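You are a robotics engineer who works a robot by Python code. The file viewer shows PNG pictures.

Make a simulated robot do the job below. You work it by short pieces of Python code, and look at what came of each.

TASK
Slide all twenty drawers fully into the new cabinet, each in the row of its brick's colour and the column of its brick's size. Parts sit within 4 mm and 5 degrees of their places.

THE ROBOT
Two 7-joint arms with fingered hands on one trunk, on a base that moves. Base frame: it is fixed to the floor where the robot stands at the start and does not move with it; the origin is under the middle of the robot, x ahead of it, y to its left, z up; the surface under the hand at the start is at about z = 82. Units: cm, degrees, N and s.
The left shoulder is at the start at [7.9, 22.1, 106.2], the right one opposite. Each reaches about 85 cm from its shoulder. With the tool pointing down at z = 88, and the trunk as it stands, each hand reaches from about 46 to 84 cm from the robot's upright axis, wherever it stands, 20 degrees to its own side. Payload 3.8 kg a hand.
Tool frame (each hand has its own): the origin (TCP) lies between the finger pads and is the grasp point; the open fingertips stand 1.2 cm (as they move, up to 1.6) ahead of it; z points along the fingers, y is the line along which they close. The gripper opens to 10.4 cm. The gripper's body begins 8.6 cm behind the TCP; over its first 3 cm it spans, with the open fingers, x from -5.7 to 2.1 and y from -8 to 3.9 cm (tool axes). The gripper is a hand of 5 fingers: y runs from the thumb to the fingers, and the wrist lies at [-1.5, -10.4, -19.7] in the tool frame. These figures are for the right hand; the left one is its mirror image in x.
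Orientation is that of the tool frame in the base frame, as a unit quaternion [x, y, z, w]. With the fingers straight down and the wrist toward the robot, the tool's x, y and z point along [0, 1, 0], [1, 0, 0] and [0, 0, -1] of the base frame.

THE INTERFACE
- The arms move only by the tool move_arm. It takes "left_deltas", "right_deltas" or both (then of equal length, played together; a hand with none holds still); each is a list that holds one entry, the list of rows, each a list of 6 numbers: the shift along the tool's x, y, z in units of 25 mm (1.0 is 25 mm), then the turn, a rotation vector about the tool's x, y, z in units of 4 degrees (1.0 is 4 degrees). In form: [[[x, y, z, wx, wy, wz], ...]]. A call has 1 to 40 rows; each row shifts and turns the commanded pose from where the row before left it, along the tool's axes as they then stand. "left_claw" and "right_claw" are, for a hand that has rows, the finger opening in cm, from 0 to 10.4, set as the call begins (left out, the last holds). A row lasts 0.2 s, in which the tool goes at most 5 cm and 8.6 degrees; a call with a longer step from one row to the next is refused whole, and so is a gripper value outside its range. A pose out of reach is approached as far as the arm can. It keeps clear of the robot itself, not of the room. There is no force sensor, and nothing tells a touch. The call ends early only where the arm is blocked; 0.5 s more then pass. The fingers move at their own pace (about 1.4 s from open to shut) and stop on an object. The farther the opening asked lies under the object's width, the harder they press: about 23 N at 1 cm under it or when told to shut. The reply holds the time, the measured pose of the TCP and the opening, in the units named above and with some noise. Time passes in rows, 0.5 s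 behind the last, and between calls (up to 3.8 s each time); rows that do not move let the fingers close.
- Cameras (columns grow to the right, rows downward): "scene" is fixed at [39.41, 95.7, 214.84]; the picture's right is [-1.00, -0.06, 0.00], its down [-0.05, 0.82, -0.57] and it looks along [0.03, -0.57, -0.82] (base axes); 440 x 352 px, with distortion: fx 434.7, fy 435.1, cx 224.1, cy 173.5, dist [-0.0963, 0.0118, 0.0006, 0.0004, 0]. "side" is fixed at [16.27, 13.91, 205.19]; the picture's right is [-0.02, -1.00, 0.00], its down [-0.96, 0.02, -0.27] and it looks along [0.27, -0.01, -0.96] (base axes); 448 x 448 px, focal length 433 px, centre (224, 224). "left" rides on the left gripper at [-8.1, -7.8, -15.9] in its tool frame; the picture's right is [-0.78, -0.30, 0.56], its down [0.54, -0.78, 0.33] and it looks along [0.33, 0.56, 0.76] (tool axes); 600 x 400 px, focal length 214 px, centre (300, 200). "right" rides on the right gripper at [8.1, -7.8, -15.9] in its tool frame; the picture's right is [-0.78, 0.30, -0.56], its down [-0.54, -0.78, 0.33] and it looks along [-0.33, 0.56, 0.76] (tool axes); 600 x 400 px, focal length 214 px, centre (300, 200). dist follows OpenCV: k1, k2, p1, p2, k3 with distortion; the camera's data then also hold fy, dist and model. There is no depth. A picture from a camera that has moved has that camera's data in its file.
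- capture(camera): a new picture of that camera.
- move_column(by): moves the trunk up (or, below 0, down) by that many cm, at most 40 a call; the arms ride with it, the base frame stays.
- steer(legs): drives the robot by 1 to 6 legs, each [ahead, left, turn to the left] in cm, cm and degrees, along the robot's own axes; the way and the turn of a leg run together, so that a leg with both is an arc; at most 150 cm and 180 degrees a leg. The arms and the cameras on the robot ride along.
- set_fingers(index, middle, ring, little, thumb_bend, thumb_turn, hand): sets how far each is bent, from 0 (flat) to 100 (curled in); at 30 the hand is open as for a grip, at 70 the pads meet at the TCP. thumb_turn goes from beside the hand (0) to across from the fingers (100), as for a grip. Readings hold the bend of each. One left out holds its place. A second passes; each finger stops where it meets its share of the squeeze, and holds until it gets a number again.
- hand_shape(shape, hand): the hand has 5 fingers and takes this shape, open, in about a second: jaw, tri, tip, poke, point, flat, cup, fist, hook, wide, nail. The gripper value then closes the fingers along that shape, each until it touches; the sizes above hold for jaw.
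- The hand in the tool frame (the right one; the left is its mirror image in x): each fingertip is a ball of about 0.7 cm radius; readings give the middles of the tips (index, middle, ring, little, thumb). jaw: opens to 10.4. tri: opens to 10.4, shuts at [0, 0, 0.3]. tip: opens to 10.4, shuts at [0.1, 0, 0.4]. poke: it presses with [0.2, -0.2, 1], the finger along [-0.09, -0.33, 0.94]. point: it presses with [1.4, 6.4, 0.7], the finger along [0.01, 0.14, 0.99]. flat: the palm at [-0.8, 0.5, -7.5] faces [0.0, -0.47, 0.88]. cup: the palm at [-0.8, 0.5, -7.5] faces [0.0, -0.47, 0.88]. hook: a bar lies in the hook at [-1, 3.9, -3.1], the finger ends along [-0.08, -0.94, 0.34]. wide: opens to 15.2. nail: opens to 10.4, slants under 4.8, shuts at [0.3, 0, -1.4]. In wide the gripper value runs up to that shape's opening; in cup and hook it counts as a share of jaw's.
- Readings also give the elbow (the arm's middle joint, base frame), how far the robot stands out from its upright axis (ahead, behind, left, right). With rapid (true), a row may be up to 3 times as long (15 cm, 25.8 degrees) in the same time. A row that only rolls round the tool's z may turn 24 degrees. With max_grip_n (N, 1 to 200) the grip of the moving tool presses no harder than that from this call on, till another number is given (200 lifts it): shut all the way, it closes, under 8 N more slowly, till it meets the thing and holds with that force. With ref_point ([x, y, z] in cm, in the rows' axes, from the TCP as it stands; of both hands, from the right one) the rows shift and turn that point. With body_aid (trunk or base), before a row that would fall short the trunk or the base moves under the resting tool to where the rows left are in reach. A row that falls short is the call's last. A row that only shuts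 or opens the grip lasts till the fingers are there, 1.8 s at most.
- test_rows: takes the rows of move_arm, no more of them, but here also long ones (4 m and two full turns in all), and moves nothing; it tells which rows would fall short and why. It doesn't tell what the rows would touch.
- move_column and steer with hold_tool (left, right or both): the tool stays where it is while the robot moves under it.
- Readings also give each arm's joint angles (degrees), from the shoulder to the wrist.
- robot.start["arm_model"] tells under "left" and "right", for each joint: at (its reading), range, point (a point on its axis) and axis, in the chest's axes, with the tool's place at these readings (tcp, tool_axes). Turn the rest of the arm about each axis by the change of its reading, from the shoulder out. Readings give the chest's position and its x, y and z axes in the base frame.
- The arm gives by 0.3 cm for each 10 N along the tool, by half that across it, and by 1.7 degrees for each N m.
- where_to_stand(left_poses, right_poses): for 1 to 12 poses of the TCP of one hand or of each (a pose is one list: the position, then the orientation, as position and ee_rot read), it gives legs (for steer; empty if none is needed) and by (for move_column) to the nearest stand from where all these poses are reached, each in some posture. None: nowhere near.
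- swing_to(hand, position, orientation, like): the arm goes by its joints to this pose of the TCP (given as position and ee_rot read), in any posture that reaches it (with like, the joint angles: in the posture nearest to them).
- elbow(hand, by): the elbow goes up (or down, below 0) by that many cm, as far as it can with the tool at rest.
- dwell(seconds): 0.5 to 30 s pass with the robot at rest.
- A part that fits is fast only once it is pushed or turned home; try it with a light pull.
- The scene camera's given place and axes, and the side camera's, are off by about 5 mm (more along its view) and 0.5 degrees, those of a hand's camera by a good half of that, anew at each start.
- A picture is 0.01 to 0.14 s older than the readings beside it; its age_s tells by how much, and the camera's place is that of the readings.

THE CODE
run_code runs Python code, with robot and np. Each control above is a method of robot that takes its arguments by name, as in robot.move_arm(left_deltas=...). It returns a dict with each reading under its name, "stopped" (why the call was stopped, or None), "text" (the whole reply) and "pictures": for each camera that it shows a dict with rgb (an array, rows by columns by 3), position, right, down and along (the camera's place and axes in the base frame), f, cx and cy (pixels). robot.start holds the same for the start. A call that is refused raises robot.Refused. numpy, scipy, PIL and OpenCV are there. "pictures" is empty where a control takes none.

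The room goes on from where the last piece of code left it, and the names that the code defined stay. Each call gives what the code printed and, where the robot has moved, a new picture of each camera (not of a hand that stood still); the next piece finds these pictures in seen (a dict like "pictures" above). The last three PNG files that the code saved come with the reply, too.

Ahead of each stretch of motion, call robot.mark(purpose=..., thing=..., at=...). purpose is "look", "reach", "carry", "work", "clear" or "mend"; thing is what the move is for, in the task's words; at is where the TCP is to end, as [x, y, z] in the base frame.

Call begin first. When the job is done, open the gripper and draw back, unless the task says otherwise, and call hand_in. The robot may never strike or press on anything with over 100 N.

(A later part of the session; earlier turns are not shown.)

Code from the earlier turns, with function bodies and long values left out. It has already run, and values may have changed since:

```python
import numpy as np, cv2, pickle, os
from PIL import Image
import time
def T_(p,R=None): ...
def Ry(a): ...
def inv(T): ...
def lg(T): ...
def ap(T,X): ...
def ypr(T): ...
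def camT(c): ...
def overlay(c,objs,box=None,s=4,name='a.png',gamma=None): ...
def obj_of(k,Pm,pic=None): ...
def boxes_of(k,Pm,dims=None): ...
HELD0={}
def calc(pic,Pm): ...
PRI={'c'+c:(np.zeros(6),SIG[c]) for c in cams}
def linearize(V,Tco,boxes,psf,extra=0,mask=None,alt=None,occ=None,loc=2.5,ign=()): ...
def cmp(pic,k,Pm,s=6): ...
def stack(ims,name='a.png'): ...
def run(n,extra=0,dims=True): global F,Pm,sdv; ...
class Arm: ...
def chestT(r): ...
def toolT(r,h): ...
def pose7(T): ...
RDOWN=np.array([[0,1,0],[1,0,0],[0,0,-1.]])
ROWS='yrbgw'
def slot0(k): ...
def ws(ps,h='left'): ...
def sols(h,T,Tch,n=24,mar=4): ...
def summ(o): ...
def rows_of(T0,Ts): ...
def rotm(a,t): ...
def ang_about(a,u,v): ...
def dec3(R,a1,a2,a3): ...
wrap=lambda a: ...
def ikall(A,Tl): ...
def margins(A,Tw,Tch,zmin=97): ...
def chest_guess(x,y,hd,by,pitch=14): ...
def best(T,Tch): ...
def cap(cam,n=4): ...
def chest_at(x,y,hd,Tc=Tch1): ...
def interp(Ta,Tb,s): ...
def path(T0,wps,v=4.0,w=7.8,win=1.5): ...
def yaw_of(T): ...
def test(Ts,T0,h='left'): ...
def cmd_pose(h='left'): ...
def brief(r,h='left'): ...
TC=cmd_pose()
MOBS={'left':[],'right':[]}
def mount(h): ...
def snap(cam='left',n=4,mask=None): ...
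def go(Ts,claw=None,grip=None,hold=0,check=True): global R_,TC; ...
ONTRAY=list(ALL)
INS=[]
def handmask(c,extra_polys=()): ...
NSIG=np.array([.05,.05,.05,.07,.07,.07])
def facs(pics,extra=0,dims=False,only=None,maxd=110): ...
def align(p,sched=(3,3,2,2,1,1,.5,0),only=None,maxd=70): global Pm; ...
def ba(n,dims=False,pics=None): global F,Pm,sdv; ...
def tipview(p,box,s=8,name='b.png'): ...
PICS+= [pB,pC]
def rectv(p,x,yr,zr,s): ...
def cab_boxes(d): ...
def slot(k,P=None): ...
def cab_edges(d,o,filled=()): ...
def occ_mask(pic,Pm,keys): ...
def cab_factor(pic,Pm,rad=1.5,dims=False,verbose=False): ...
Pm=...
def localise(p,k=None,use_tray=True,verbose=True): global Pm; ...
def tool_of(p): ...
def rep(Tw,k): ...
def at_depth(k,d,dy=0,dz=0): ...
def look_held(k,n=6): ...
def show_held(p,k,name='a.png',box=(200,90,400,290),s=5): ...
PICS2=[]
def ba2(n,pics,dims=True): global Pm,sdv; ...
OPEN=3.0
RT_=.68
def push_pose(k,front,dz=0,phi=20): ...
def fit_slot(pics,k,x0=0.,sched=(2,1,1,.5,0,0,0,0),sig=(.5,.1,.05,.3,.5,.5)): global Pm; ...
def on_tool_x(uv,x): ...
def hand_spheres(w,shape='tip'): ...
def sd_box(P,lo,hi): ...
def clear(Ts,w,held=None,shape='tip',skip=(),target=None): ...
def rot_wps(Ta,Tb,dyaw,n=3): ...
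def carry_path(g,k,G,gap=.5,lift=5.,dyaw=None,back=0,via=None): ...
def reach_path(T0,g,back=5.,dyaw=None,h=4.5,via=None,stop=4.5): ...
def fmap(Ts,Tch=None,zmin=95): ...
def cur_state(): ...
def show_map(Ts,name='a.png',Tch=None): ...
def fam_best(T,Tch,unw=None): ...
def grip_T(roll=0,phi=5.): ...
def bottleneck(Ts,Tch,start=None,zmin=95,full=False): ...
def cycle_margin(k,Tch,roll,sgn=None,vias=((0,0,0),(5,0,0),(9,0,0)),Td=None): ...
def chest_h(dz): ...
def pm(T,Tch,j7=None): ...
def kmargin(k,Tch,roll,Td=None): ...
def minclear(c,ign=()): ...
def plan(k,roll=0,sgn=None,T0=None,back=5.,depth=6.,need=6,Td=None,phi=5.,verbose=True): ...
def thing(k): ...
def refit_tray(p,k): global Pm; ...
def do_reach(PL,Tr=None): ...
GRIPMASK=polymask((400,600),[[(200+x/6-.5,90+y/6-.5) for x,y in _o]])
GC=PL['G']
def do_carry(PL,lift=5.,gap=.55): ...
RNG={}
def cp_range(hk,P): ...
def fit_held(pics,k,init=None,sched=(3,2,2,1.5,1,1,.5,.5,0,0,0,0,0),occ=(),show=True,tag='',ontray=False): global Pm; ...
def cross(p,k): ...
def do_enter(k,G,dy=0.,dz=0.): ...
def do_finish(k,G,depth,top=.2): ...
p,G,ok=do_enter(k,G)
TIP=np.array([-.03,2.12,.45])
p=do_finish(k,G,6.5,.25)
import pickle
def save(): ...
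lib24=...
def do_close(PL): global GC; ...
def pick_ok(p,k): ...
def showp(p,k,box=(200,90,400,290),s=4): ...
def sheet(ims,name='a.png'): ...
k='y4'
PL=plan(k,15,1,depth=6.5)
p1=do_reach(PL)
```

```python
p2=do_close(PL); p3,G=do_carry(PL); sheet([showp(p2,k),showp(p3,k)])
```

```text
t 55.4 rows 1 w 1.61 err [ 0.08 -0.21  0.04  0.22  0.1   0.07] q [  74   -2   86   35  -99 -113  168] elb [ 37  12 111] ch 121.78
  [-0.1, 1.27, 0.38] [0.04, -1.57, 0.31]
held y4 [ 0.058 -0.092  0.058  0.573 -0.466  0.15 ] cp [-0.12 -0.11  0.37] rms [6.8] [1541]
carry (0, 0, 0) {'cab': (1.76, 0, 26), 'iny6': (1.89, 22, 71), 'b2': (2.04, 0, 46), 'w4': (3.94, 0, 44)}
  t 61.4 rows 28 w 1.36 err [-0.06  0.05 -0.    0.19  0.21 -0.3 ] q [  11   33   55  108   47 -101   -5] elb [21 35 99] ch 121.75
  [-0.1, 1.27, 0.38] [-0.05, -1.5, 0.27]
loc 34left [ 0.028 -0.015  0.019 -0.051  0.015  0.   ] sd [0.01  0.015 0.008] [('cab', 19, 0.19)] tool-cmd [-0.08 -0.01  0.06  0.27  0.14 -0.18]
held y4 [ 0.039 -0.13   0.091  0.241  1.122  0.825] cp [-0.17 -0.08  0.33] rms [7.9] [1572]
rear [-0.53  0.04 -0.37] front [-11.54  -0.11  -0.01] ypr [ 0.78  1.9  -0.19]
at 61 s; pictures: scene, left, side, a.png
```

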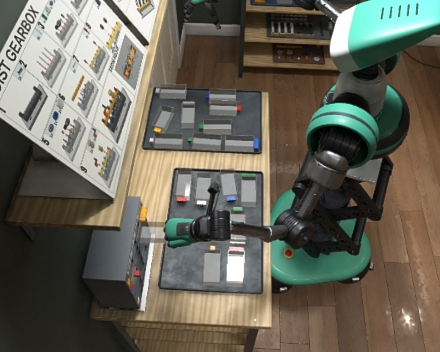

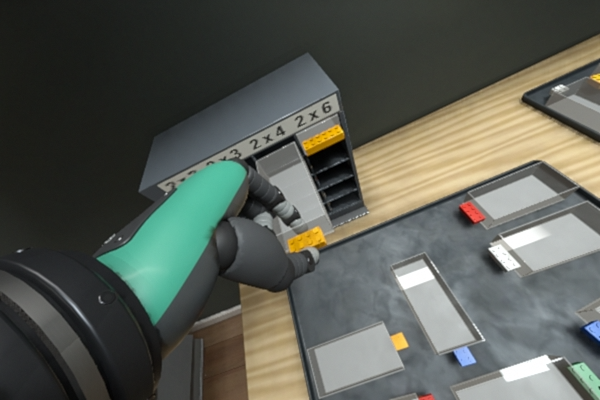

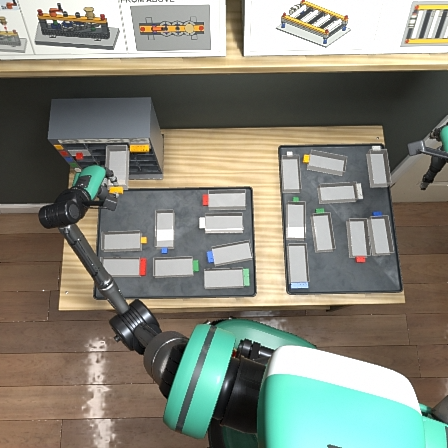

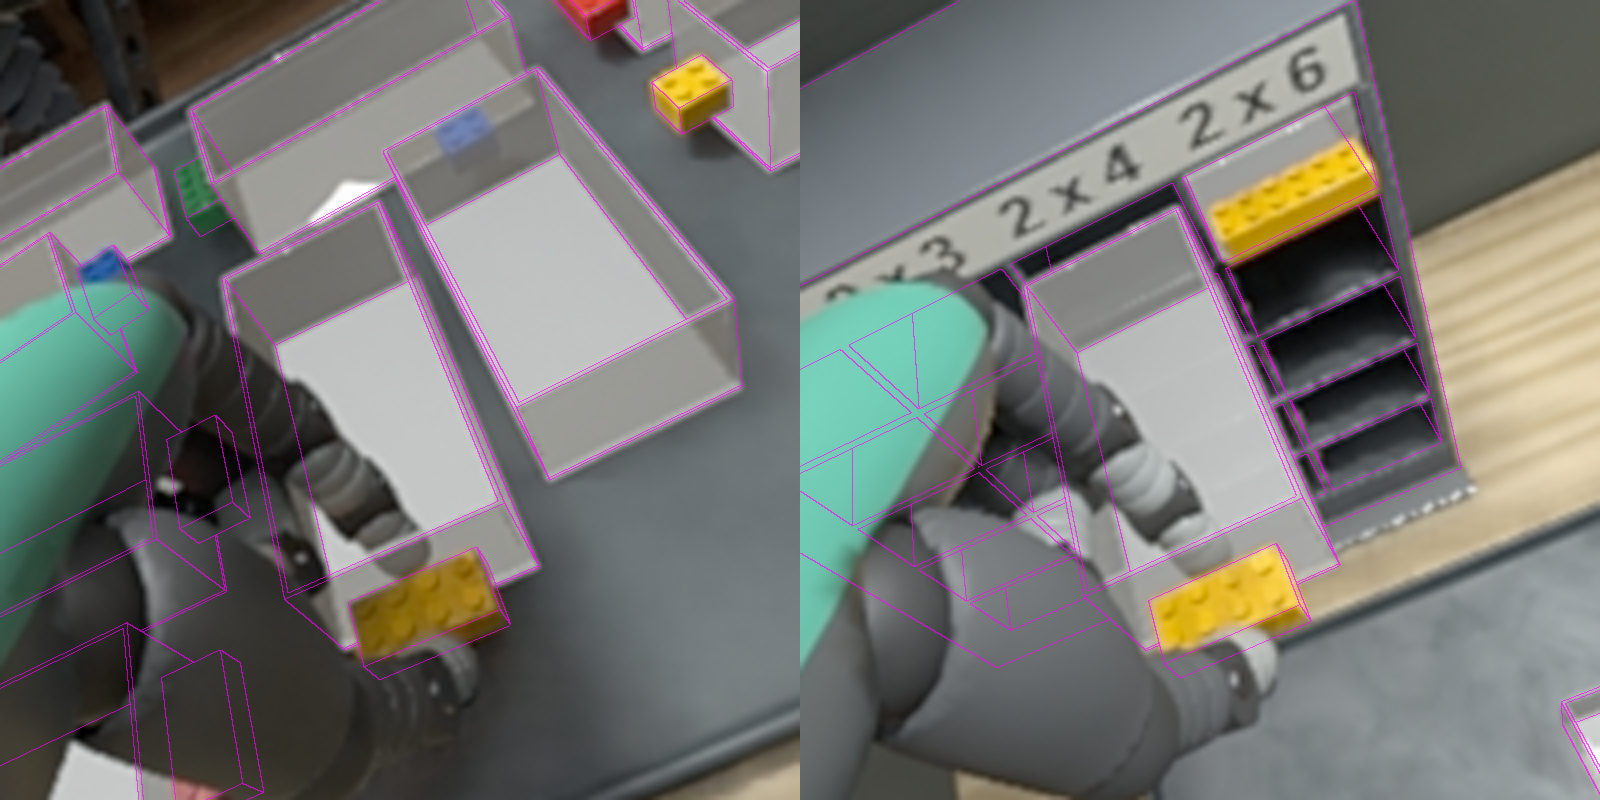

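```python
p4,G,ok=do_enter(k,G,dy=.03); ims=[showp(p4,k)]
if ok: p5=do_finish(k,G,6.5,.25); ims.append(showp(p5,k)); save()
sheet(ims)
```

```text
t 62.4 rows 3 w 1.36 err [ 0.02  0.02  0.17  0.13  0.1  -0.03] q [ 12  33  54 106  48 -99  -7] elb [21 35 99] ch 121.75
  [-0.1, 1.27, 0.38] [-0.05, -1.5, 0.27]
loc 35left [ 0.04   0.05  -0.074 -0.048  0.064  0.039] sd [0.011 0.016 0.01 ] [('cab', 14, 0.15)] tool-cmd [ 0.    0.01  0.1   0.18 -0.02 -0.  ]
held y4 [ 0.052 -0.11   0.101  0.512  1.068  0.802] cp [-0.16 -0.07  0.32] rms [6.7] [1430]
rear [ 0.68  0.07 -0.01] front [-10.33   0.11  -0.05] ypr [-0.19 -0.18  0.13]
ENTERED 0.68
  t 63.8 rows 5 w 1.36 err [-0.02 -0.    0.16  0.    0.21  0.21] q [ 20  38  45  94  46 -93  -7] elb [ 24  36 101] ch 121.75
  t 66.9 rows 8 w 2.92 err [-0.04 -0.08  0.07 -0.11  0.03 -0.05] q [  4  24  52 119  37 -80 -13] elb [17 32 96] ch 121.75
in slot y4 [-4.46 -0.05  0.07 -0.3   0.17  0.02] sd [0.13 0.04 0.09] [460]
  t 68.4 rows 5 w 2.88 err [ 0.03 -0.22  0.02 -0.11  0.03 -0.05] q [ 11  29  45 108  34 -76 -12] elb [21 34 97] ch 121.75
tip [-0.04, 1.87, 0.38] front by finger [-0.14  0.01  1.66]
in slot y4 [ 0.01  0.1   0.01 -0.03 -0.02 -0.  ] sd [0.07 0.04 0.05] [160]
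at 68 s; pictures: scene, left, side, a.png
```

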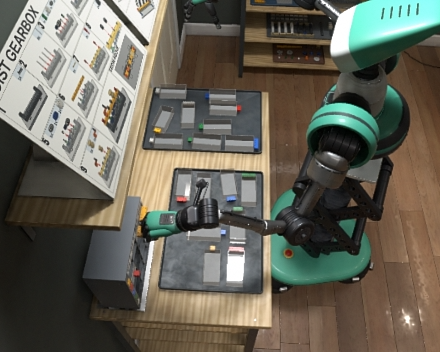

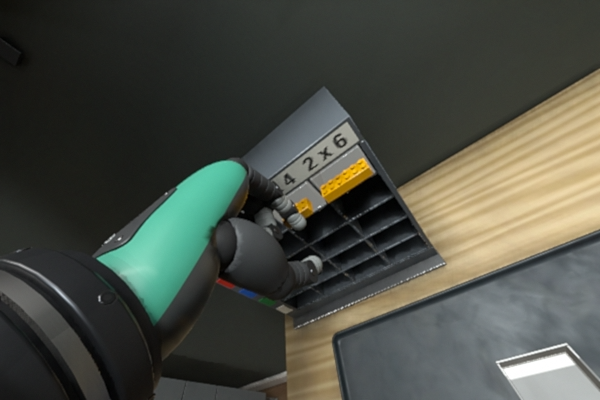

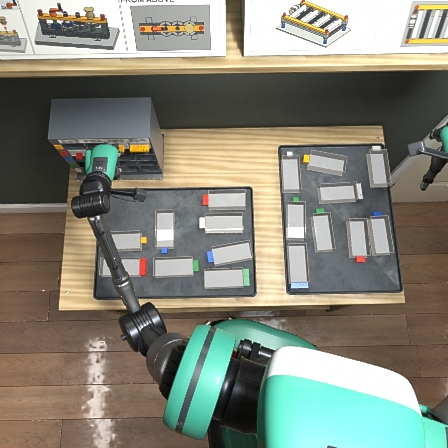

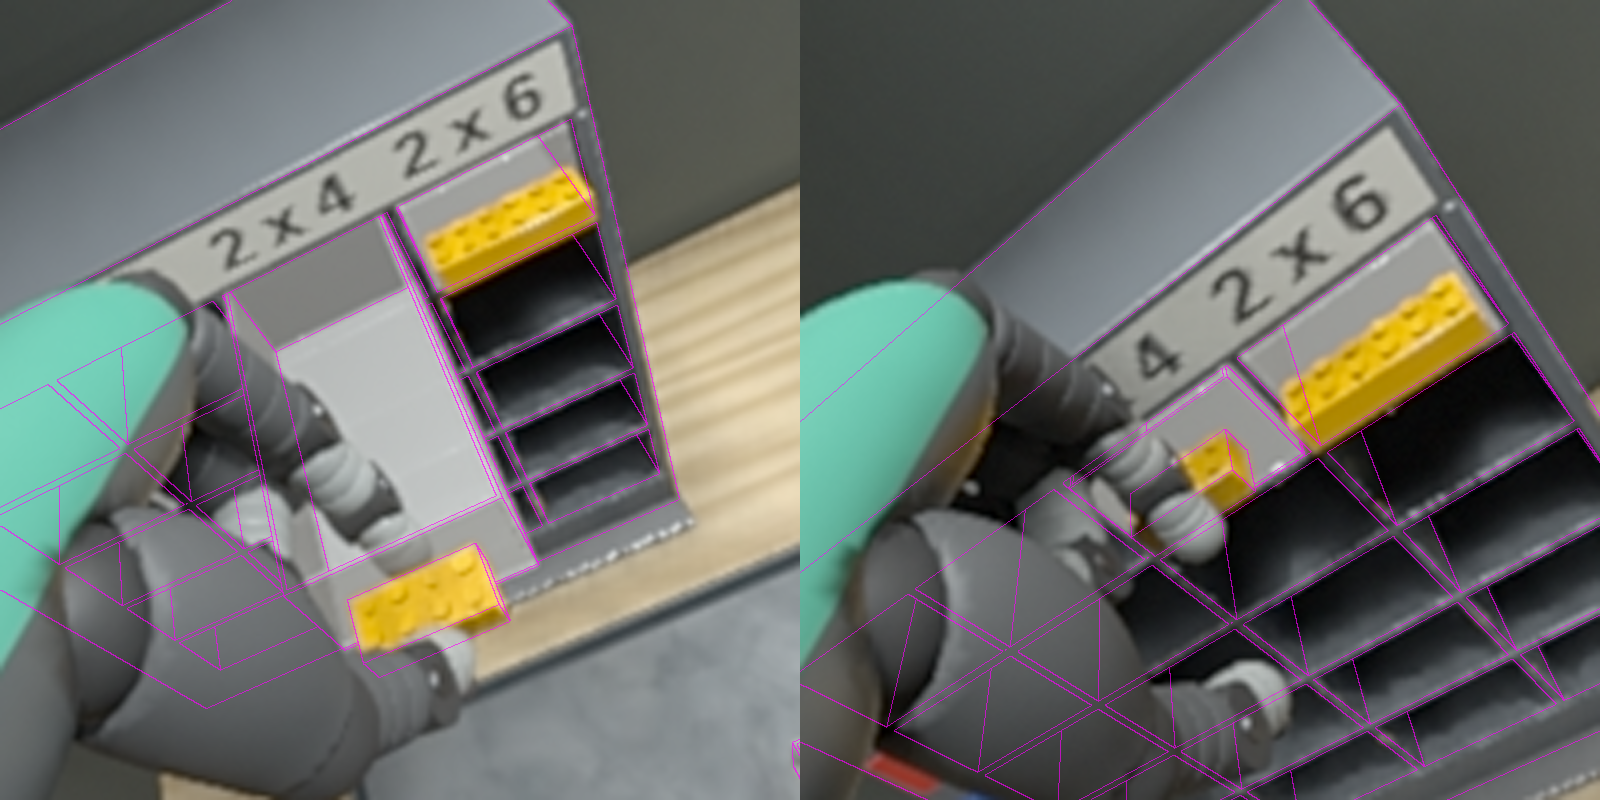

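```python
lib25=r'''
def auto_depth(k,G):
    for d in np.arange(6.5,4.4,-.1):
        T=at_depth(k,d)@G; c=clear([T,T_([0,0,2.9])@T],OPEN,skip=[k])
        if minclear(c)>=.55: return round(float(d),1)
    raise RuntimeError('no depth %s'%c)
def finish_clear(k,G,depth):
    T=at_depth(k,depth)@G; f0=depth-Pm['dm'][0]-.55
    return clear([T,T_([0,0,2.9])@T,push_pose(k,f0,2.4),push_pose(k,f0,-.05),push_pose(k,.15)],OPEN,skip=[k])
def pick(k,roll=0,sgn=None,phi=5.,**kw):
    global PL,G,IMS
    G0=grip_T(roll,phi); d=auto_depth(k,G0); print('depth',d,finish_clear(k,G0,d))
    PL=plan(k,roll,sgn,depth=d,phi=phi,**kw)
    if PL is None: return False
    p1=do_reach(PL); IMS=[showp(p1,k)]; sheet(IMS)
    if not pick_ok(p1,k): print('CHECK THE PICK POSE'); return False
    p2=do_close(PL); p3,G=do_carry(PL); IMS=[showp(p2,k),showp(p3,k)]; sheet(IMS); return True
def place(k,dy=.02,dz=0.):
    global G
    p4,G,ok=do_enter(k,G,dy,dz); ims=[showp(p4,k)]; sheet(ims)
    if ok: p5=do_finish(k,G,PL['depth'],.15); ims.append(showp(p5,k)); save(); sheet(ims)
    return ok
'''
open('lib25.py','w').write(lib25); exec(lib25)
k='r4'; pick(k)
```

```text
depth 5.5 {'iny4': (-0.27, 4, 3), 'cab': (1.22, 4, 2), 'iny6': (2.11, 4, 4), 'inr2': (6.45, 4, 11)}
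r4 roll 0 reach (0, 0, 0) 17 14 {'iny6': (2.67, 6, 9), 'cab': (3.23, 12, 25), 'iny4': (3.83, 0, 0), 'w4': (4.71, 12, 0)} 
   carry (0, 0, 0) 16 32 {'cab': (1.28, 8, 74), 'iny4': (2.55, 10, 75), 'iny6': (2.63, 10, 73), 'w4': (2.71, 0, 28)} 
   at grip {'iny6': (1.59, 1, 25), 'cab': (2.9, 0, 25), 'w4': (3.39, 1, 2), 'b2': (4.53, 1, 20)}
  t 72.5 rows 17 w 3.12 err [-0.1  -0.01  0.15 -0.04 -0.01  0.08] q [ 23  34   8  77  71 -94 -78] elb [ 26  32 100] ch 121.78
loc 38left [-0.051 -0.018 -0.061 -0.006  0.048 -0.086] sd [0.005 0.007 0.013] [] tool-cmd [ 0.01  0.01  0.12 -0.04  0.02  0.11]
refit [0.09 0.09 0.26] index [ 1.82 -0.09  1.76] thumb [-2.75 -0.07  1.38]
  t 74.0 rows 1 w 1.62 err [-0.11 -0.03  0.14  0.07 -0.01  0.08] q [ 23  34   8  77  71 -94 -78] elb [ 26  32 100] ch 121.78
  [-0.12, 1.43, 0.44] [0.01, -1.55, 0.27]
held r4 [0.217 0.125 0.107 0.529 0.055 0.004] cp [0.11 0.07 0.3 ] rms [7.2] [1631]
carry (0, 0, 0) {'cab': (1.23, 8, 74), 'iny4': (2.54, 10, 75), 'iny6': (2.62, 10, 73), 'w4': (2.86, 0, 28)}
  t 77.8 rows 16 w 1.41 err [0.06 0.01 0.04 0.11 0.26 0.3 ] q [  1  31  49 115  39 -91  -7] elb [16 36 98] ch 121.75
  [0.02, 1.41, 0.45] [-0.04, -1.36, 0.31]
loc 40left [-0.065  0.011  0.004 -0.039 -0.018  0.038] sd [0.008 0.012 0.006] [('cab', 25, 0.11)] tool-cmd [-0.01  0.07  0.03  0.16  0.13  0.35]
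held r4 [ 0.223  0.065  0.14  -0.041  0.739  0.302] cp [0.06 0.1  0.26] rms [6.7] [1715]
rear [-0.46 -0.06 -0.15] front [-11.46  -0.06   0.01] ypr [-0.04  0.84 -0.41]
at 78 s; pictures: scene, left, side, a.png
```

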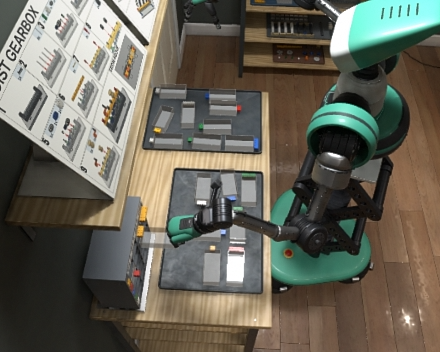

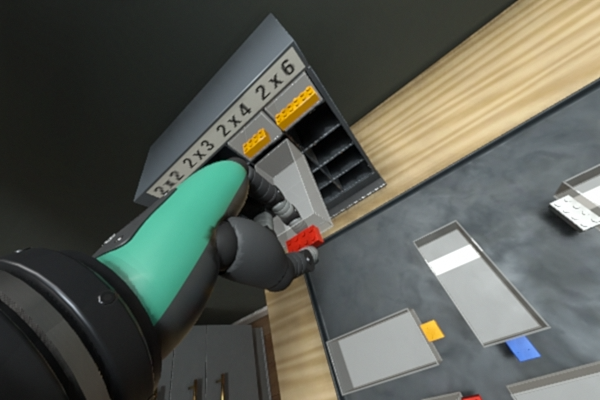

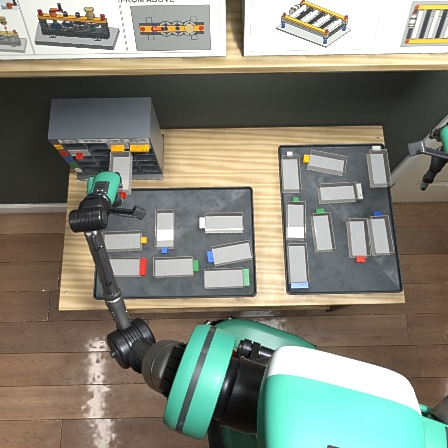

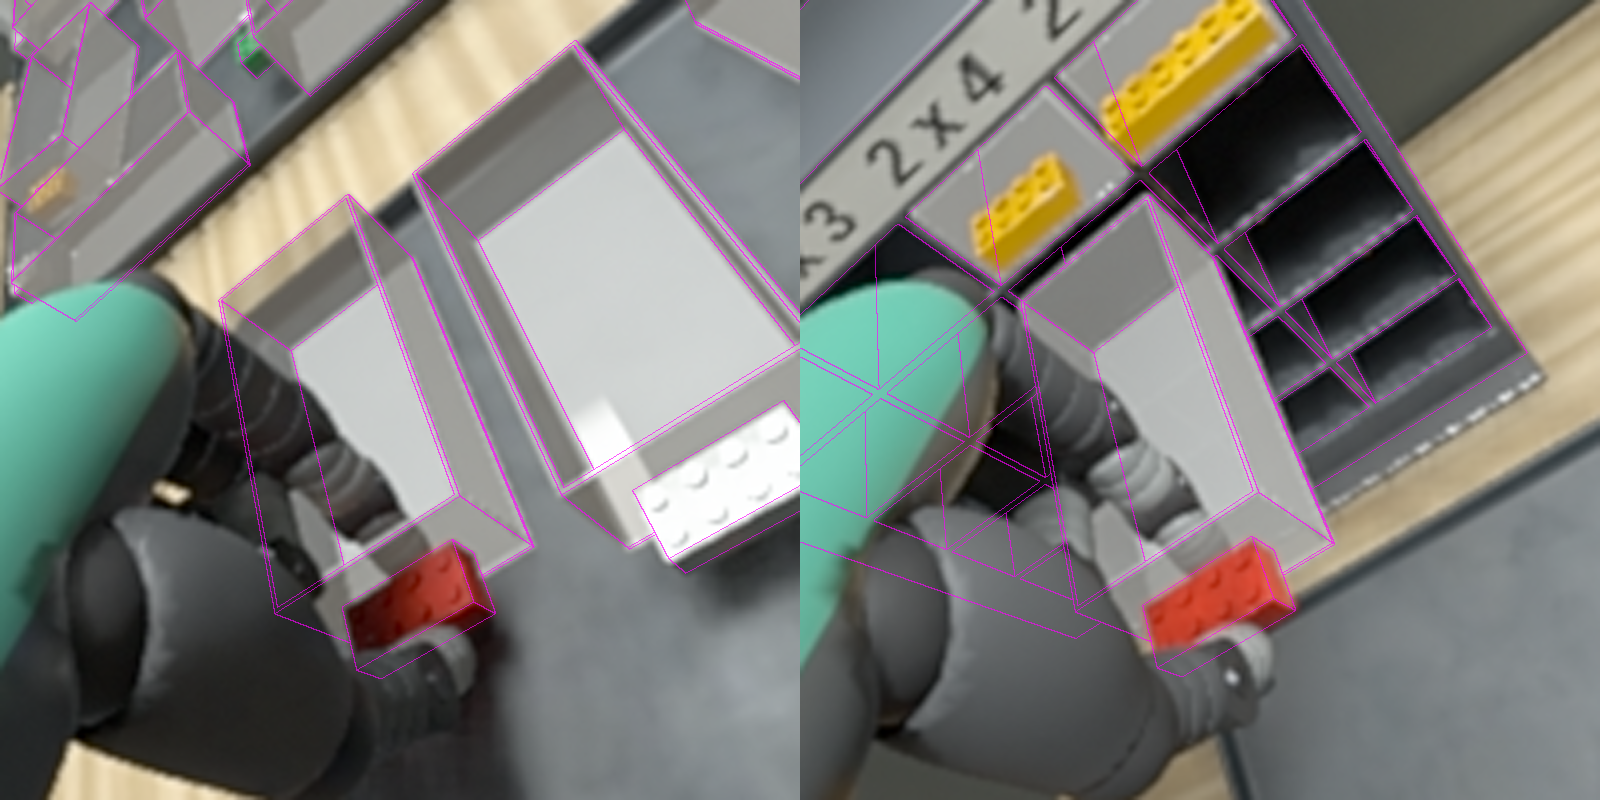

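```python
def push_pose(k,front,dz=0,phi=None):
    ri=ROWS.index(k[0])
    if phi is None: phi=28 if ri>0 and ROWS[ri-1]+k[1] in INS else 20
    R=Ry(-phi)@RDOWN; c=np.array([front-Pm['dm'][6]-RT_,0,1.65+dz]); return slot(k)@T_(c-R@TIP,R)
print(finish_clear(k,G,PL['depth']))
place(k)
```

```text
{'iny4': (0.2, 4, 3), 'cab': (1.35, 4, 0), 'iny6': (2.31, 4, 3), 'inr2': (6.51, 4, 11)}
  t 78.9 rows 3 w 1.41 err [-0.12  0.01 -0.    0.14  0.03 -0.26] q [  2  32  48 114  38 -90  -7] elb [17 35 98] ch 121.75
  [0.02, 1.41, 0.45] [-0.04, -1.36, 0.31]
loc 41left [ 0.013  0.04  -0.092  0.027 -0.03   0.084] sd [0.008 0.013 0.006] [('cab', 23, 0.07)] tool-cmd [-0.12  0.07  0.04  0.11 -0.15 -0.19]
held r4 [ 0.226  0.066  0.143 -0.019  0.761  0.27 ] cp [0.06 0.11 0.26] rms [6.7] [1464]
rear [ 0.65  0.01 -0.  ] front [-10.36  -0.08  -0.01] ypr [ 0.47 -0.02 -0.31]
ENTERED 0.65
  t 80.1 rows 4 w 1.41 err [-0.2  -0.04  0.17  0.2  -0.02 -0.1 ] q [  8  37  41 104  37 -86  -6] elb [20 37 99] ch 121.75
  t 83.2 rows 8 w 2.89 err [-0.03  0.14  0.07 -0.07  0.19 -0.1 ] q [ -5  15  54 120  42 -64 -20] elb [11 30 94] ch 121.75
in slot r4 [-5.96 -0.07 -0.06 -0.03 -1.87  0.48] sd [0.12 0.03 0.08] [509]
  t 84.7 rows 5 w 2.89 err [-0.07 -0.07  0.11  0.1  -0.03  0.1 ] q [  4  22  47 109  38 -61 -18] elb [16 31 95] ch 121.75
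tip [-0.05, 1.87, 0.38] front by finger [-0.12 -0.04  1.58]
in slot r4 [-0.02 -0.    0.   -0.02  0.2  -0.03] sd [0.08 0.03 0.05] [178]
at 85 s; pictures: scene, left, side, a.png
```

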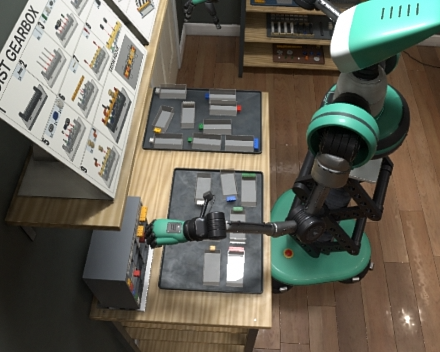

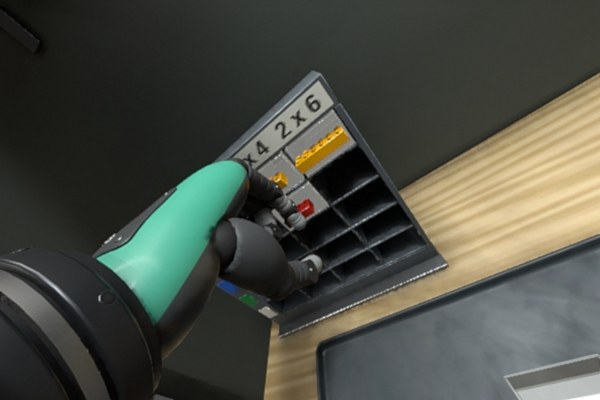

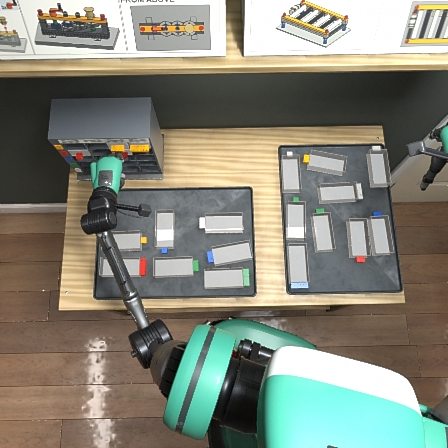

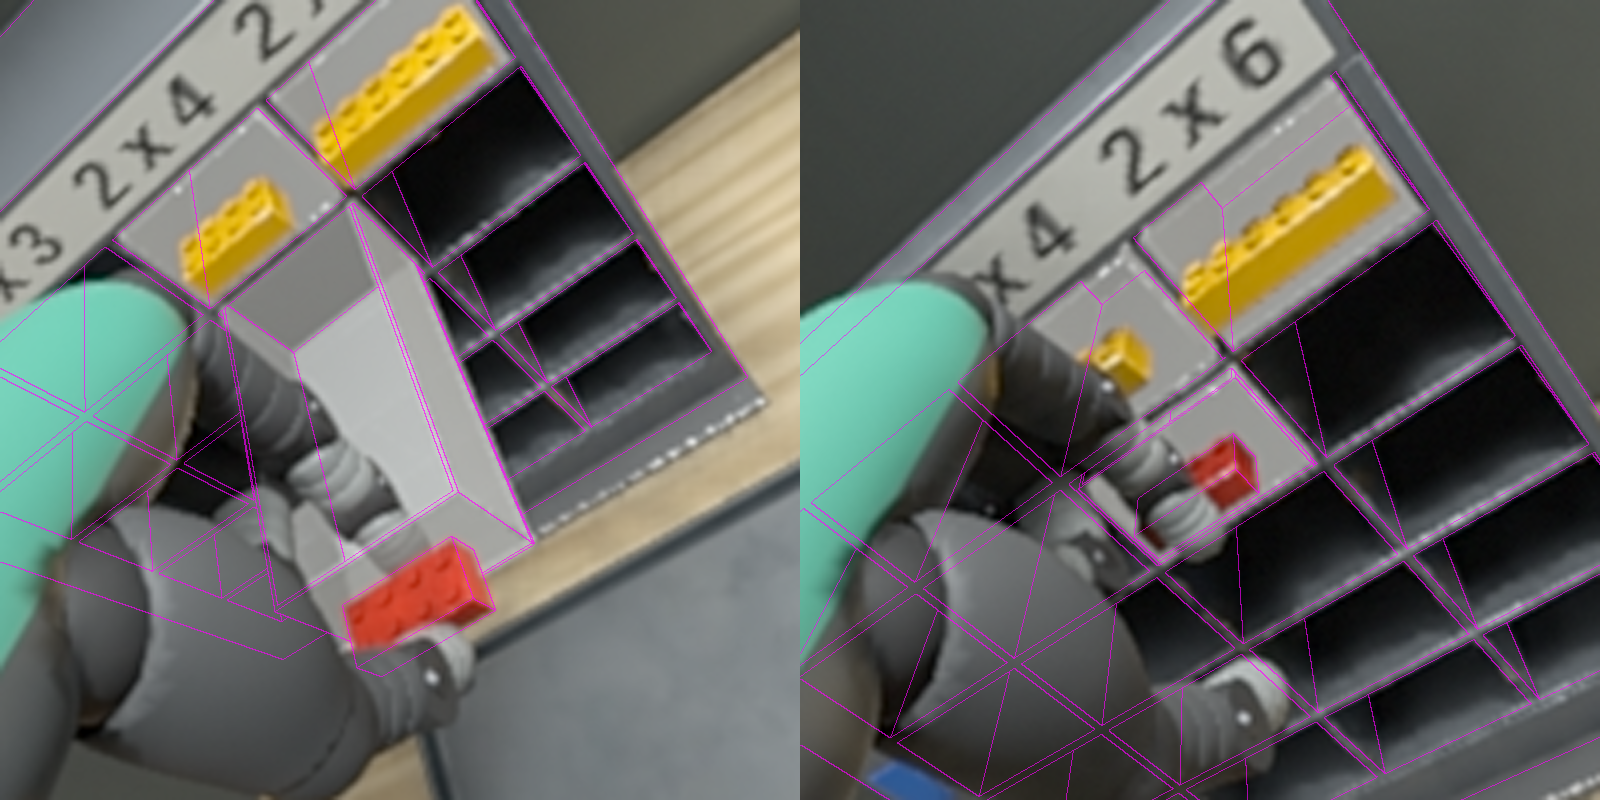

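```python
s_=open('lib23.py').read().replace("f0=depth-Pm['dm'][0]-.55","f0=depth-Pm['dm'][0]-.9"); open('lib23.py','w').write(s_); exec(s_)
k='w4'; pick(k)
```

```text
depth 5.8 {'inr4': (0.58, 1, 6), 'cab': (1.22, 4, 2), 'iny4': (1.31, 1, 22), 'y2': (2.72, 3, 20)}
w4 roll 0 reach (0, 0, 0) 17 7 {'inr4': (4.06, 0, 0), 'iny4': (4.23, 0, 2), 'b2': (4.43, 9, 16), 'iny6': (4.93, 0, 2)} 
   carry (0, 0, 0) 17 34 {'b2': (1.69, 8, 40), 'cab': (2.61, 10, 74), 'y2': (3.23, 9, 16), 'b4': (4.54, 0, 70)} 
   at grip {'b2': (2.89, 1, 20), 'b4': (6.18, 1, 2), 'iny6': (8.27, 1, 25), 'g4': (9.08, 1, 19)}
  t 88.5 rows 17 w 2.98 err [-0.12 -0.03  0.14 -0.04 -0.01  0.19] q [  4  36  14  95  77 -92 -74] elb [19 36 98] ch 121.82
loc 44left [-0.034  0.021 -0.064 -0.032  0.025 -0.029] sd [0.005 0.007 0.011] [] tool-cmd [-0.03 -0.04  0.15 -0.13  0.04  0.14]
refit [0.01 0.2  0.17] index [ 1.86 -0.11  1.66] thumb [-2.65  0.04  1.43]
  t 90.0 rows 1 w 1.29 err [-0.12 -0.03  0.12 -0.04 -0.01  0.07] q [  4  36  14  95  77 -92 -74] elb [19 36 98] ch 121.82
  [-0.22, 1.23, 0.39] [-0.06, -1.53, 0.27]
held w4 [ 0.035  0.042  0.141  0.493  0.447 -1.803] cp [ 0.05 -0.09  0.25] rms [6.2] [1711]
carry (0, 0, 0) {'b2': (1.82, 6, 34), 'cab': (2.65, 10, 75), 'y2': (3.18, 9, 16), 'b4': (4.34, 0, 70)}
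  t 93.8 rows 17 w 1.12 err [ 0.01 -0.07  0.12  0.43 -0.24 -0.03] q [ -8  23  45 109  35 -72 -10] elb [11 34 96] ch 121.79
  [-0.22, 1.23, 0.39] [-0.15, -1.54, 0.27]
loc 46left [ 0.077 -0.063 -0.083  0.06  -0.152 -0.16 ] sd [0.004 0.005 0.009] [('cab', 25, 0.41)] tool-cmd [ 0.01 -0.01  0.13  0.41 -0.28 -0.05]
held w4 [ 0.04  -0.095  0.145 -1.274  0.388 -0.844] cp [-0.05 -0.09  0.24] rms [7.1] [1800]
rear [-0.55  0.11 -0.19] front [-11.56  -0.08  -0.13] ypr [ 0.97  0.34 -2.06]
at 94 s; pictures: scene, left, side, a.png
```

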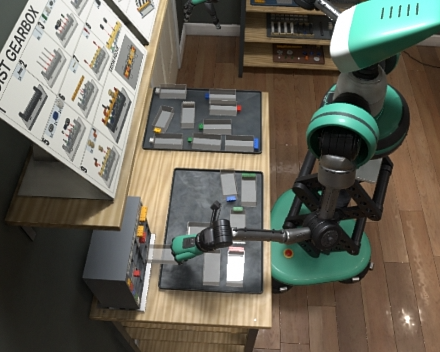

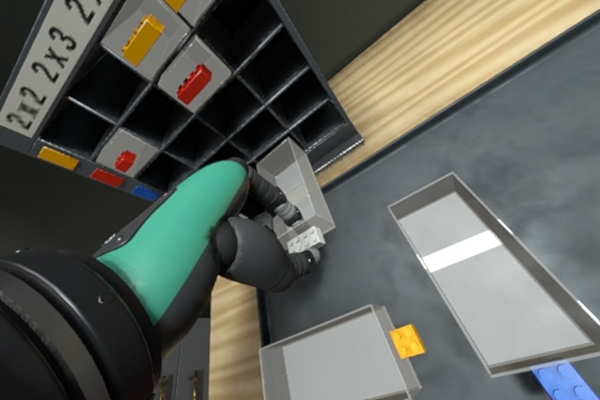

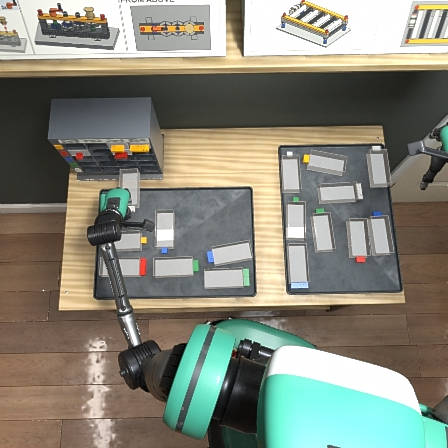

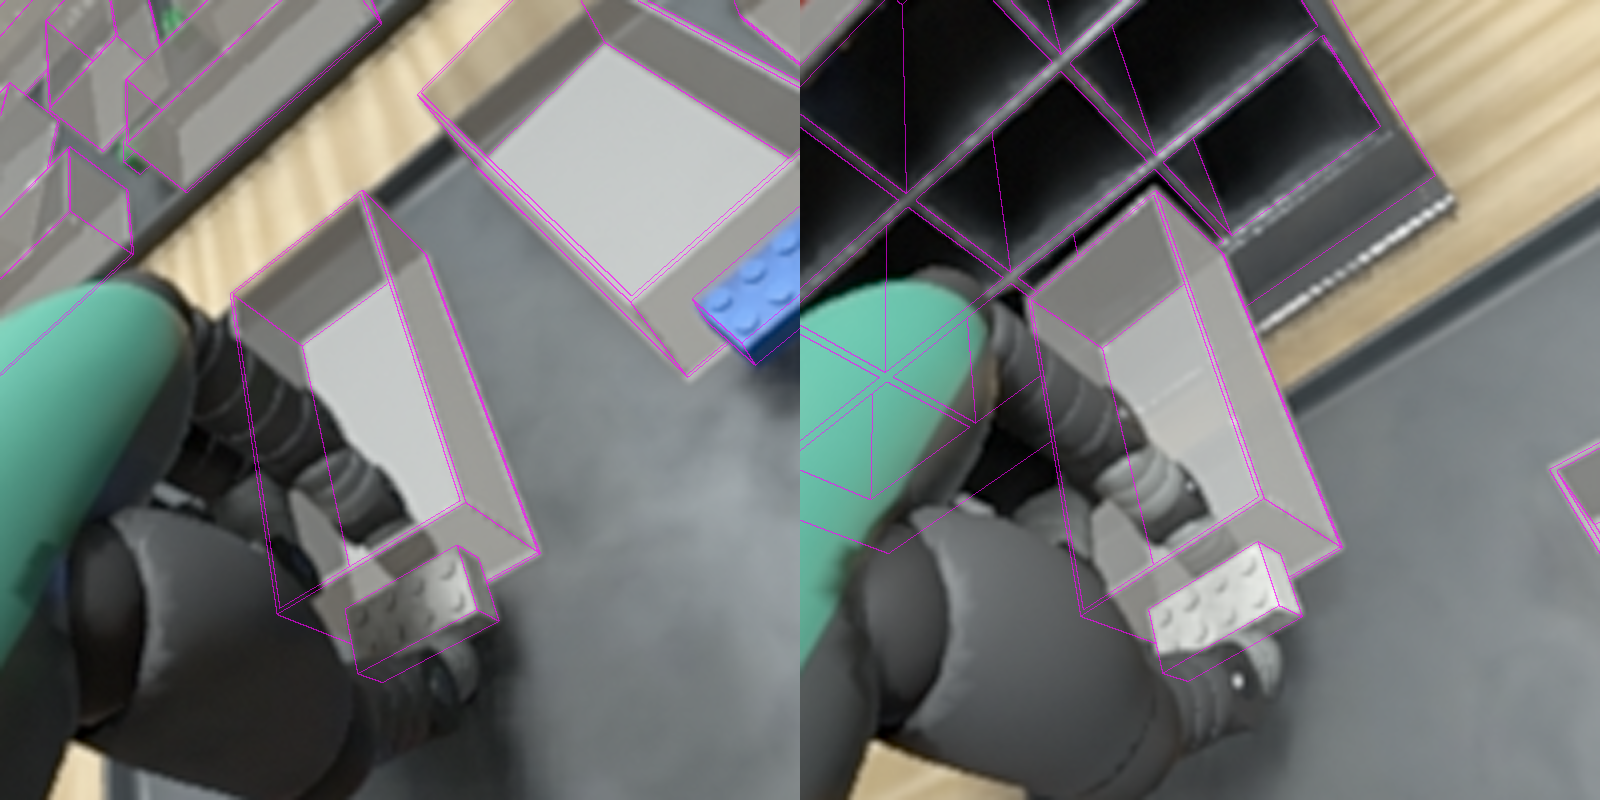

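```python
p=PICS2[-1]; print(p['id'])
localise(p,use_tray=False); print(rep(obj_of('h'+k,Pm,p),k)); cab_factor(p,Pm,1.5,verbose=True)
print(ypr(mount('left')),len(MOBS['left']))
def rebase(pics):
    for q in pics:
        if 'read' in q:
            n='n'+q['id']; old=tool_of(q); q['tool']=camT(q['c'])@inv(mount(q['cam'])); PRI[n]=(0.5*lg(inv(q['tool'])@q['read']),NSIG*.85)
use=[q for q in PICS2 if q['id'] in('9left','18left','19left','23left','26left','32left','34left','38left','40left','44left','46left')]+[q for q in PICS2 if q['id'] in('37left','43left')]
print([q['id'] for q in use]); rebase(PICS+PICS2)
t=time.time(); ba2(3,PICS+use,dims=False); print(time.time()-t)
for q in PICS+use:
    if q['cam']=='left': print(q['id'],Pm['n'+q['id']]-PRI['n'+q['id']][0])
cab_factor(p,Pm,1.5,verbose=True); localise(p,use_tray=False); fit_held([p],k,Pm['h'+k],(0,)*5,['cab']); p['Tw']=obj_of('h'+k,Pm,p); print(rep(p['Tw'],k)); cross(p,k)
sheet([showp(p,k,(130,0,400,260),5)])
```

```text
46left
loc 46left [ 0.114 -0.134 -0.126 -0.071 -0.031 -0.088] sd [0.016 0.016 0.014] [('cab', 31, 0.2)] tool-cmd [ 0.05 -0.08  0.08  0.28 -0.16  0.03]
rear [-0.62  0.13 -0.13] front [-11.63  -0.04  -0.09] ypr [ 0.91  0.21 -1.93]
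46left {'dv': (9, -0.01, 0.4), 'lb': (5, -0.07, 0.04), 'lt': (3, -0.13, 0.07), 'sh': (14, 0.09, 0.54)}
[  -8.14    -7.811  -15.929 -159.126  -33.859   23.596] 38
['9left', '23left', '26left', '32left', '34left', '38left', '40left', '44left', '46left', '37left', '43left']
[11.01   5.188  3.296  0.105  1.171  0.919  1.601] [82.389] [66.006 43.188 96.821  0.305] [  5.682   3.878   0.168   0.148   9.902   7.854  11.473 -11.41 ] [0.05  0.076 0.42  0.12  0.075 0.038]
[11.01   5.188  3.296  0.105  1.171  0.919  1.601] [82.376] [66.014 43.188 96.809  0.281] [  5.684   3.879   0.169   0.149   9.9     7.852  11.476 -11.41 ] [0.058 0.077 0.429 0.114 0.072 0.04 ]
[11.01   5.188  3.296  0.105  1.171  0.919  1.601] [82.368] [66.018 43.188 96.804  0.265] [  5.685   3.879   0.169   0.149   9.899   7.851  11.477 -11.411] [0.062 0.077 0.434 0.112 0.069 0.042]
19.801940202713013
0left [-0.133  0.058 -0.     0.014  0.043 -0.011]
1left [ 0.061 -0.093  0.047  0.039  0.056 -0.089]
3left [-0.001 -0.021  0.036  0.008 -0.033  0.052]
4left [-0.014 -0.01   0.042 -0.004 -0.074 -0.023]
5left [ 0.003 -0.012  0.021  0.     0.044  0.006]
6left [ 0.028  0.062 -0.036 -0.055 -0.014  0.122]
9left [ 0.069 -0.028 -0.006  0.029  0.002 -0.037]
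23left [-0.039  0.07  -0.02   0.016  0.019  0.027]
26left [-0.035 -0.035  0.009  0.044 -0.007 -0.09 ]
32left [-0.001 -0.014  0.007  0.068 -0.015  0.101]
34left [ 0.038 -0.021  0.051  0.006  0.004  0.036]
38left [ 0.015 -0.022 -0.029  0.04   0.027 -0.019]
40left [-0.087  0.044  0.016  0.004 -0.093  0.013]
44left [ 0.028  0.004 -0.012 -0.093  0.065 -0.034]
46left [ 0.049 -0.046 -0.069 -0.028 -0.043  0.025]
37left [-0.057  0.093 -0.023 -0.059 -0.016 -0.035]
43left [ 0.04  -0.013 -0.028 -0.029  0.044 -0.042]
46left {'dv': (9, -0.09, 0.42), 'lb': (5, -0.08, 0.04), 'lt': (3, -0.17, 0.03), 'sh': (14, -0.09, 0.58)}
loc 46left [ 0.088 -0.115 -0.094 -0.045 -0.045 -0.071] sd [0.016 0.016 0.014] [('cab', 31, 0.19)] tool-cmd [ 0.02 -0.07  0.12  0.3  -0.17  0.04]
held w4 [-0.028 -0.117  0.088 -0.988  0.635 -0.695] cp [-0.08 -0.16  0.29] rms [7.2] [1809]
rear [-0.71  0.11 -0.05] front [-11.72  -0.1    0.04] ypr [ 1.12  0.49 -1.66]
fixed cams: rear [-0.65  0.11 -0.2 ] front [-11.66  -0.13   0.05] ypr [ 1.28  1.3  -1.61]
at 94 s; pictures: a.png
```

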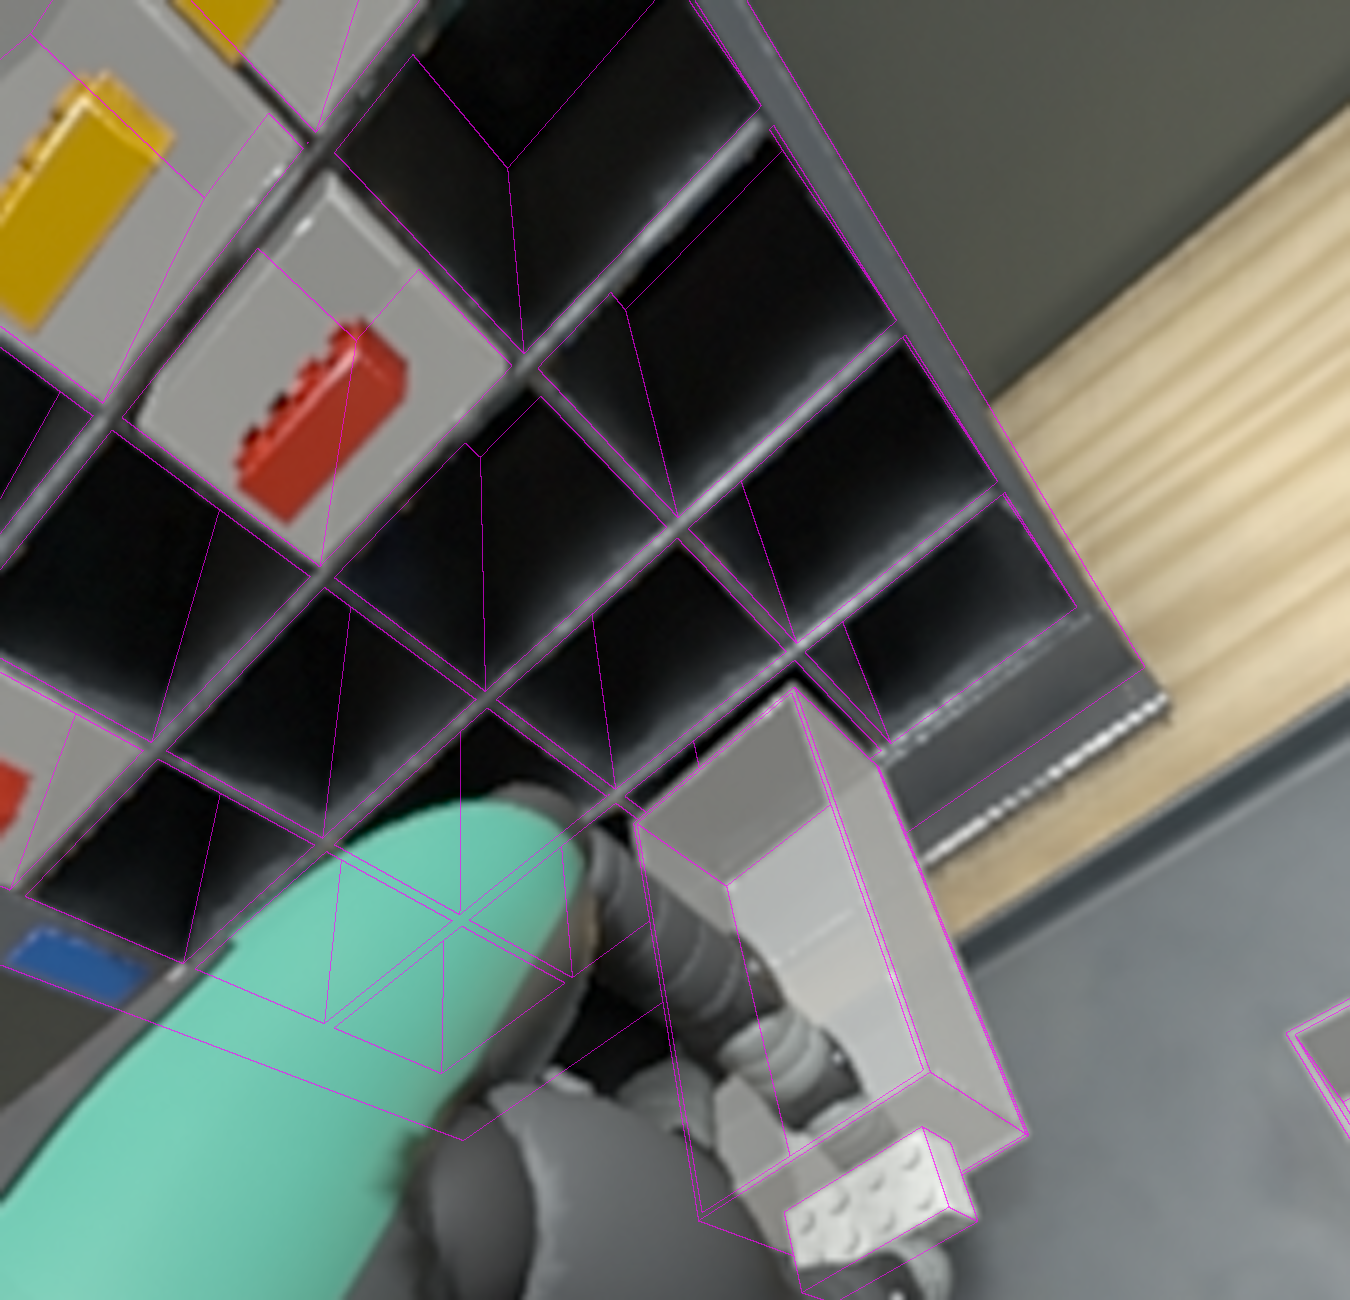

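```python
s_=open('lib12.py').read().replace("localise(p); fit_held","localise(p,use_tray=False); fit_held"); open('lib12.py','w').write(s_); exec(s_)
s_=open('lib23.py').read().replace("localise(p,verbose=False)","localise(p,use_tray=False,verbose=False)"); open('lib23.py','w').write(s_); exec(s_)
cur=Pm['h'+k].copy(); q=[q for q in PICS2 if q['id']=='45left'][0]; localise(q); fit_held([q],k,ontray=True); RNG[k]-=.04
fit_held([p],k,cur,(0,)*6,['cab']); p['Tw']=obj_of('h'+k,Pm,p); print(rep(p['Tw'],k)); G=inv(p['Tw'])@TC
print(finish_clear(k,G,PL['depth'])); place(k,dy=0.01)
```

```text
loc 45left [-0.048  0.078 -0.022 -0.003  0.005 -0.06 ] sd [0.003 0.008 0.01 ] [] tool-cmd [-0.05  0.02  0.17 -0.08  0.06  0.05]
held w4 [ 0.054  0.055 -0.036  0.407  0.434 -1.88 ] cp [ 0.07 -0.09  0.42] rms [6.4] [1703]
held w4 [ 0.059 -0.079 -0.033 -1.251  0.374 -0.873] cp [-0.03 -0.09  0.42] rms [7.2] [1800]
rear [-0.63  0.13 -0.12] front [-11.64  -0.06  -0.08] ypr [ 0.95  0.22 -1.92]
{'inr4': (0.67, 1, 6), 'cab': (1.22, 4, 2), 'iny4': (1.42, 1, 22), 'y2': (2.71, 3, 20)}
  t 94.8 rows 3 w 1.12 err [ 0.12  0.07  0.04 -0.    0.15  0.  ] q [ -7  24  43 108  34 -71 -10] elb [12 34 96] ch 121.79
  [-0.24, 1.12, 0.54] [-0.15, -1.54, 0.27]
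loc 49left [ 0.073 -0.186  0.023 -0.016  0.112  0.041] sd [0.016 0.018 0.013] [('cab', 26, 0.19)] tool-cmd [ 0.04 -0.    0.07 -0.07  0.07  0.01]
held w4 [ 0.045 -0.078 -0.04  -1.129  0.889 -0.973] cp [-0.03 -0.09  0.42] rms [6.8] [1533]
rear [0.71 0.02 0.02] front [-10.3    0.03   0.05] ypr [-0.05  0.14  0.36]
ENTERED 0.71
  t 96.0 rows 4 w 1.12 err [0.01 0.1  0.17 0.13 0.5  0.25] q [  2  29  37  97  32 -69 -10] elb [17 34 97] ch 121.79
  t 99.2 rows 7 w 2.88 err [-0.01  0.07 -0.04  0.21  0.19  0.05] q [-11  16  46 109  41 -53 -20] elb [ 9 31 94] ch 121.79
in slot w4 [-5.38 -0.04 -0.09  0.04 -1.59  0.68] sd [0.1  0.03 0.07] [495]
  t 100.7 rows 5 w 2.74 err [-0.18 -0.06 -0.11  0.21  0.19  0.05] q [  0  22  41  97  37 -52 -20] elb [15 32 95] ch 121.76
tip [-0.17, 1.77, 0.45] front by finger [-0.3  -0.24  1.48]
in slot w4 [-0.17  0.02 -0.01 -0.06 -0.14 -0.04] sd [0.07 0.04 0.05] [138]
at 101 s; pictures: scene, left, side, a.png
```

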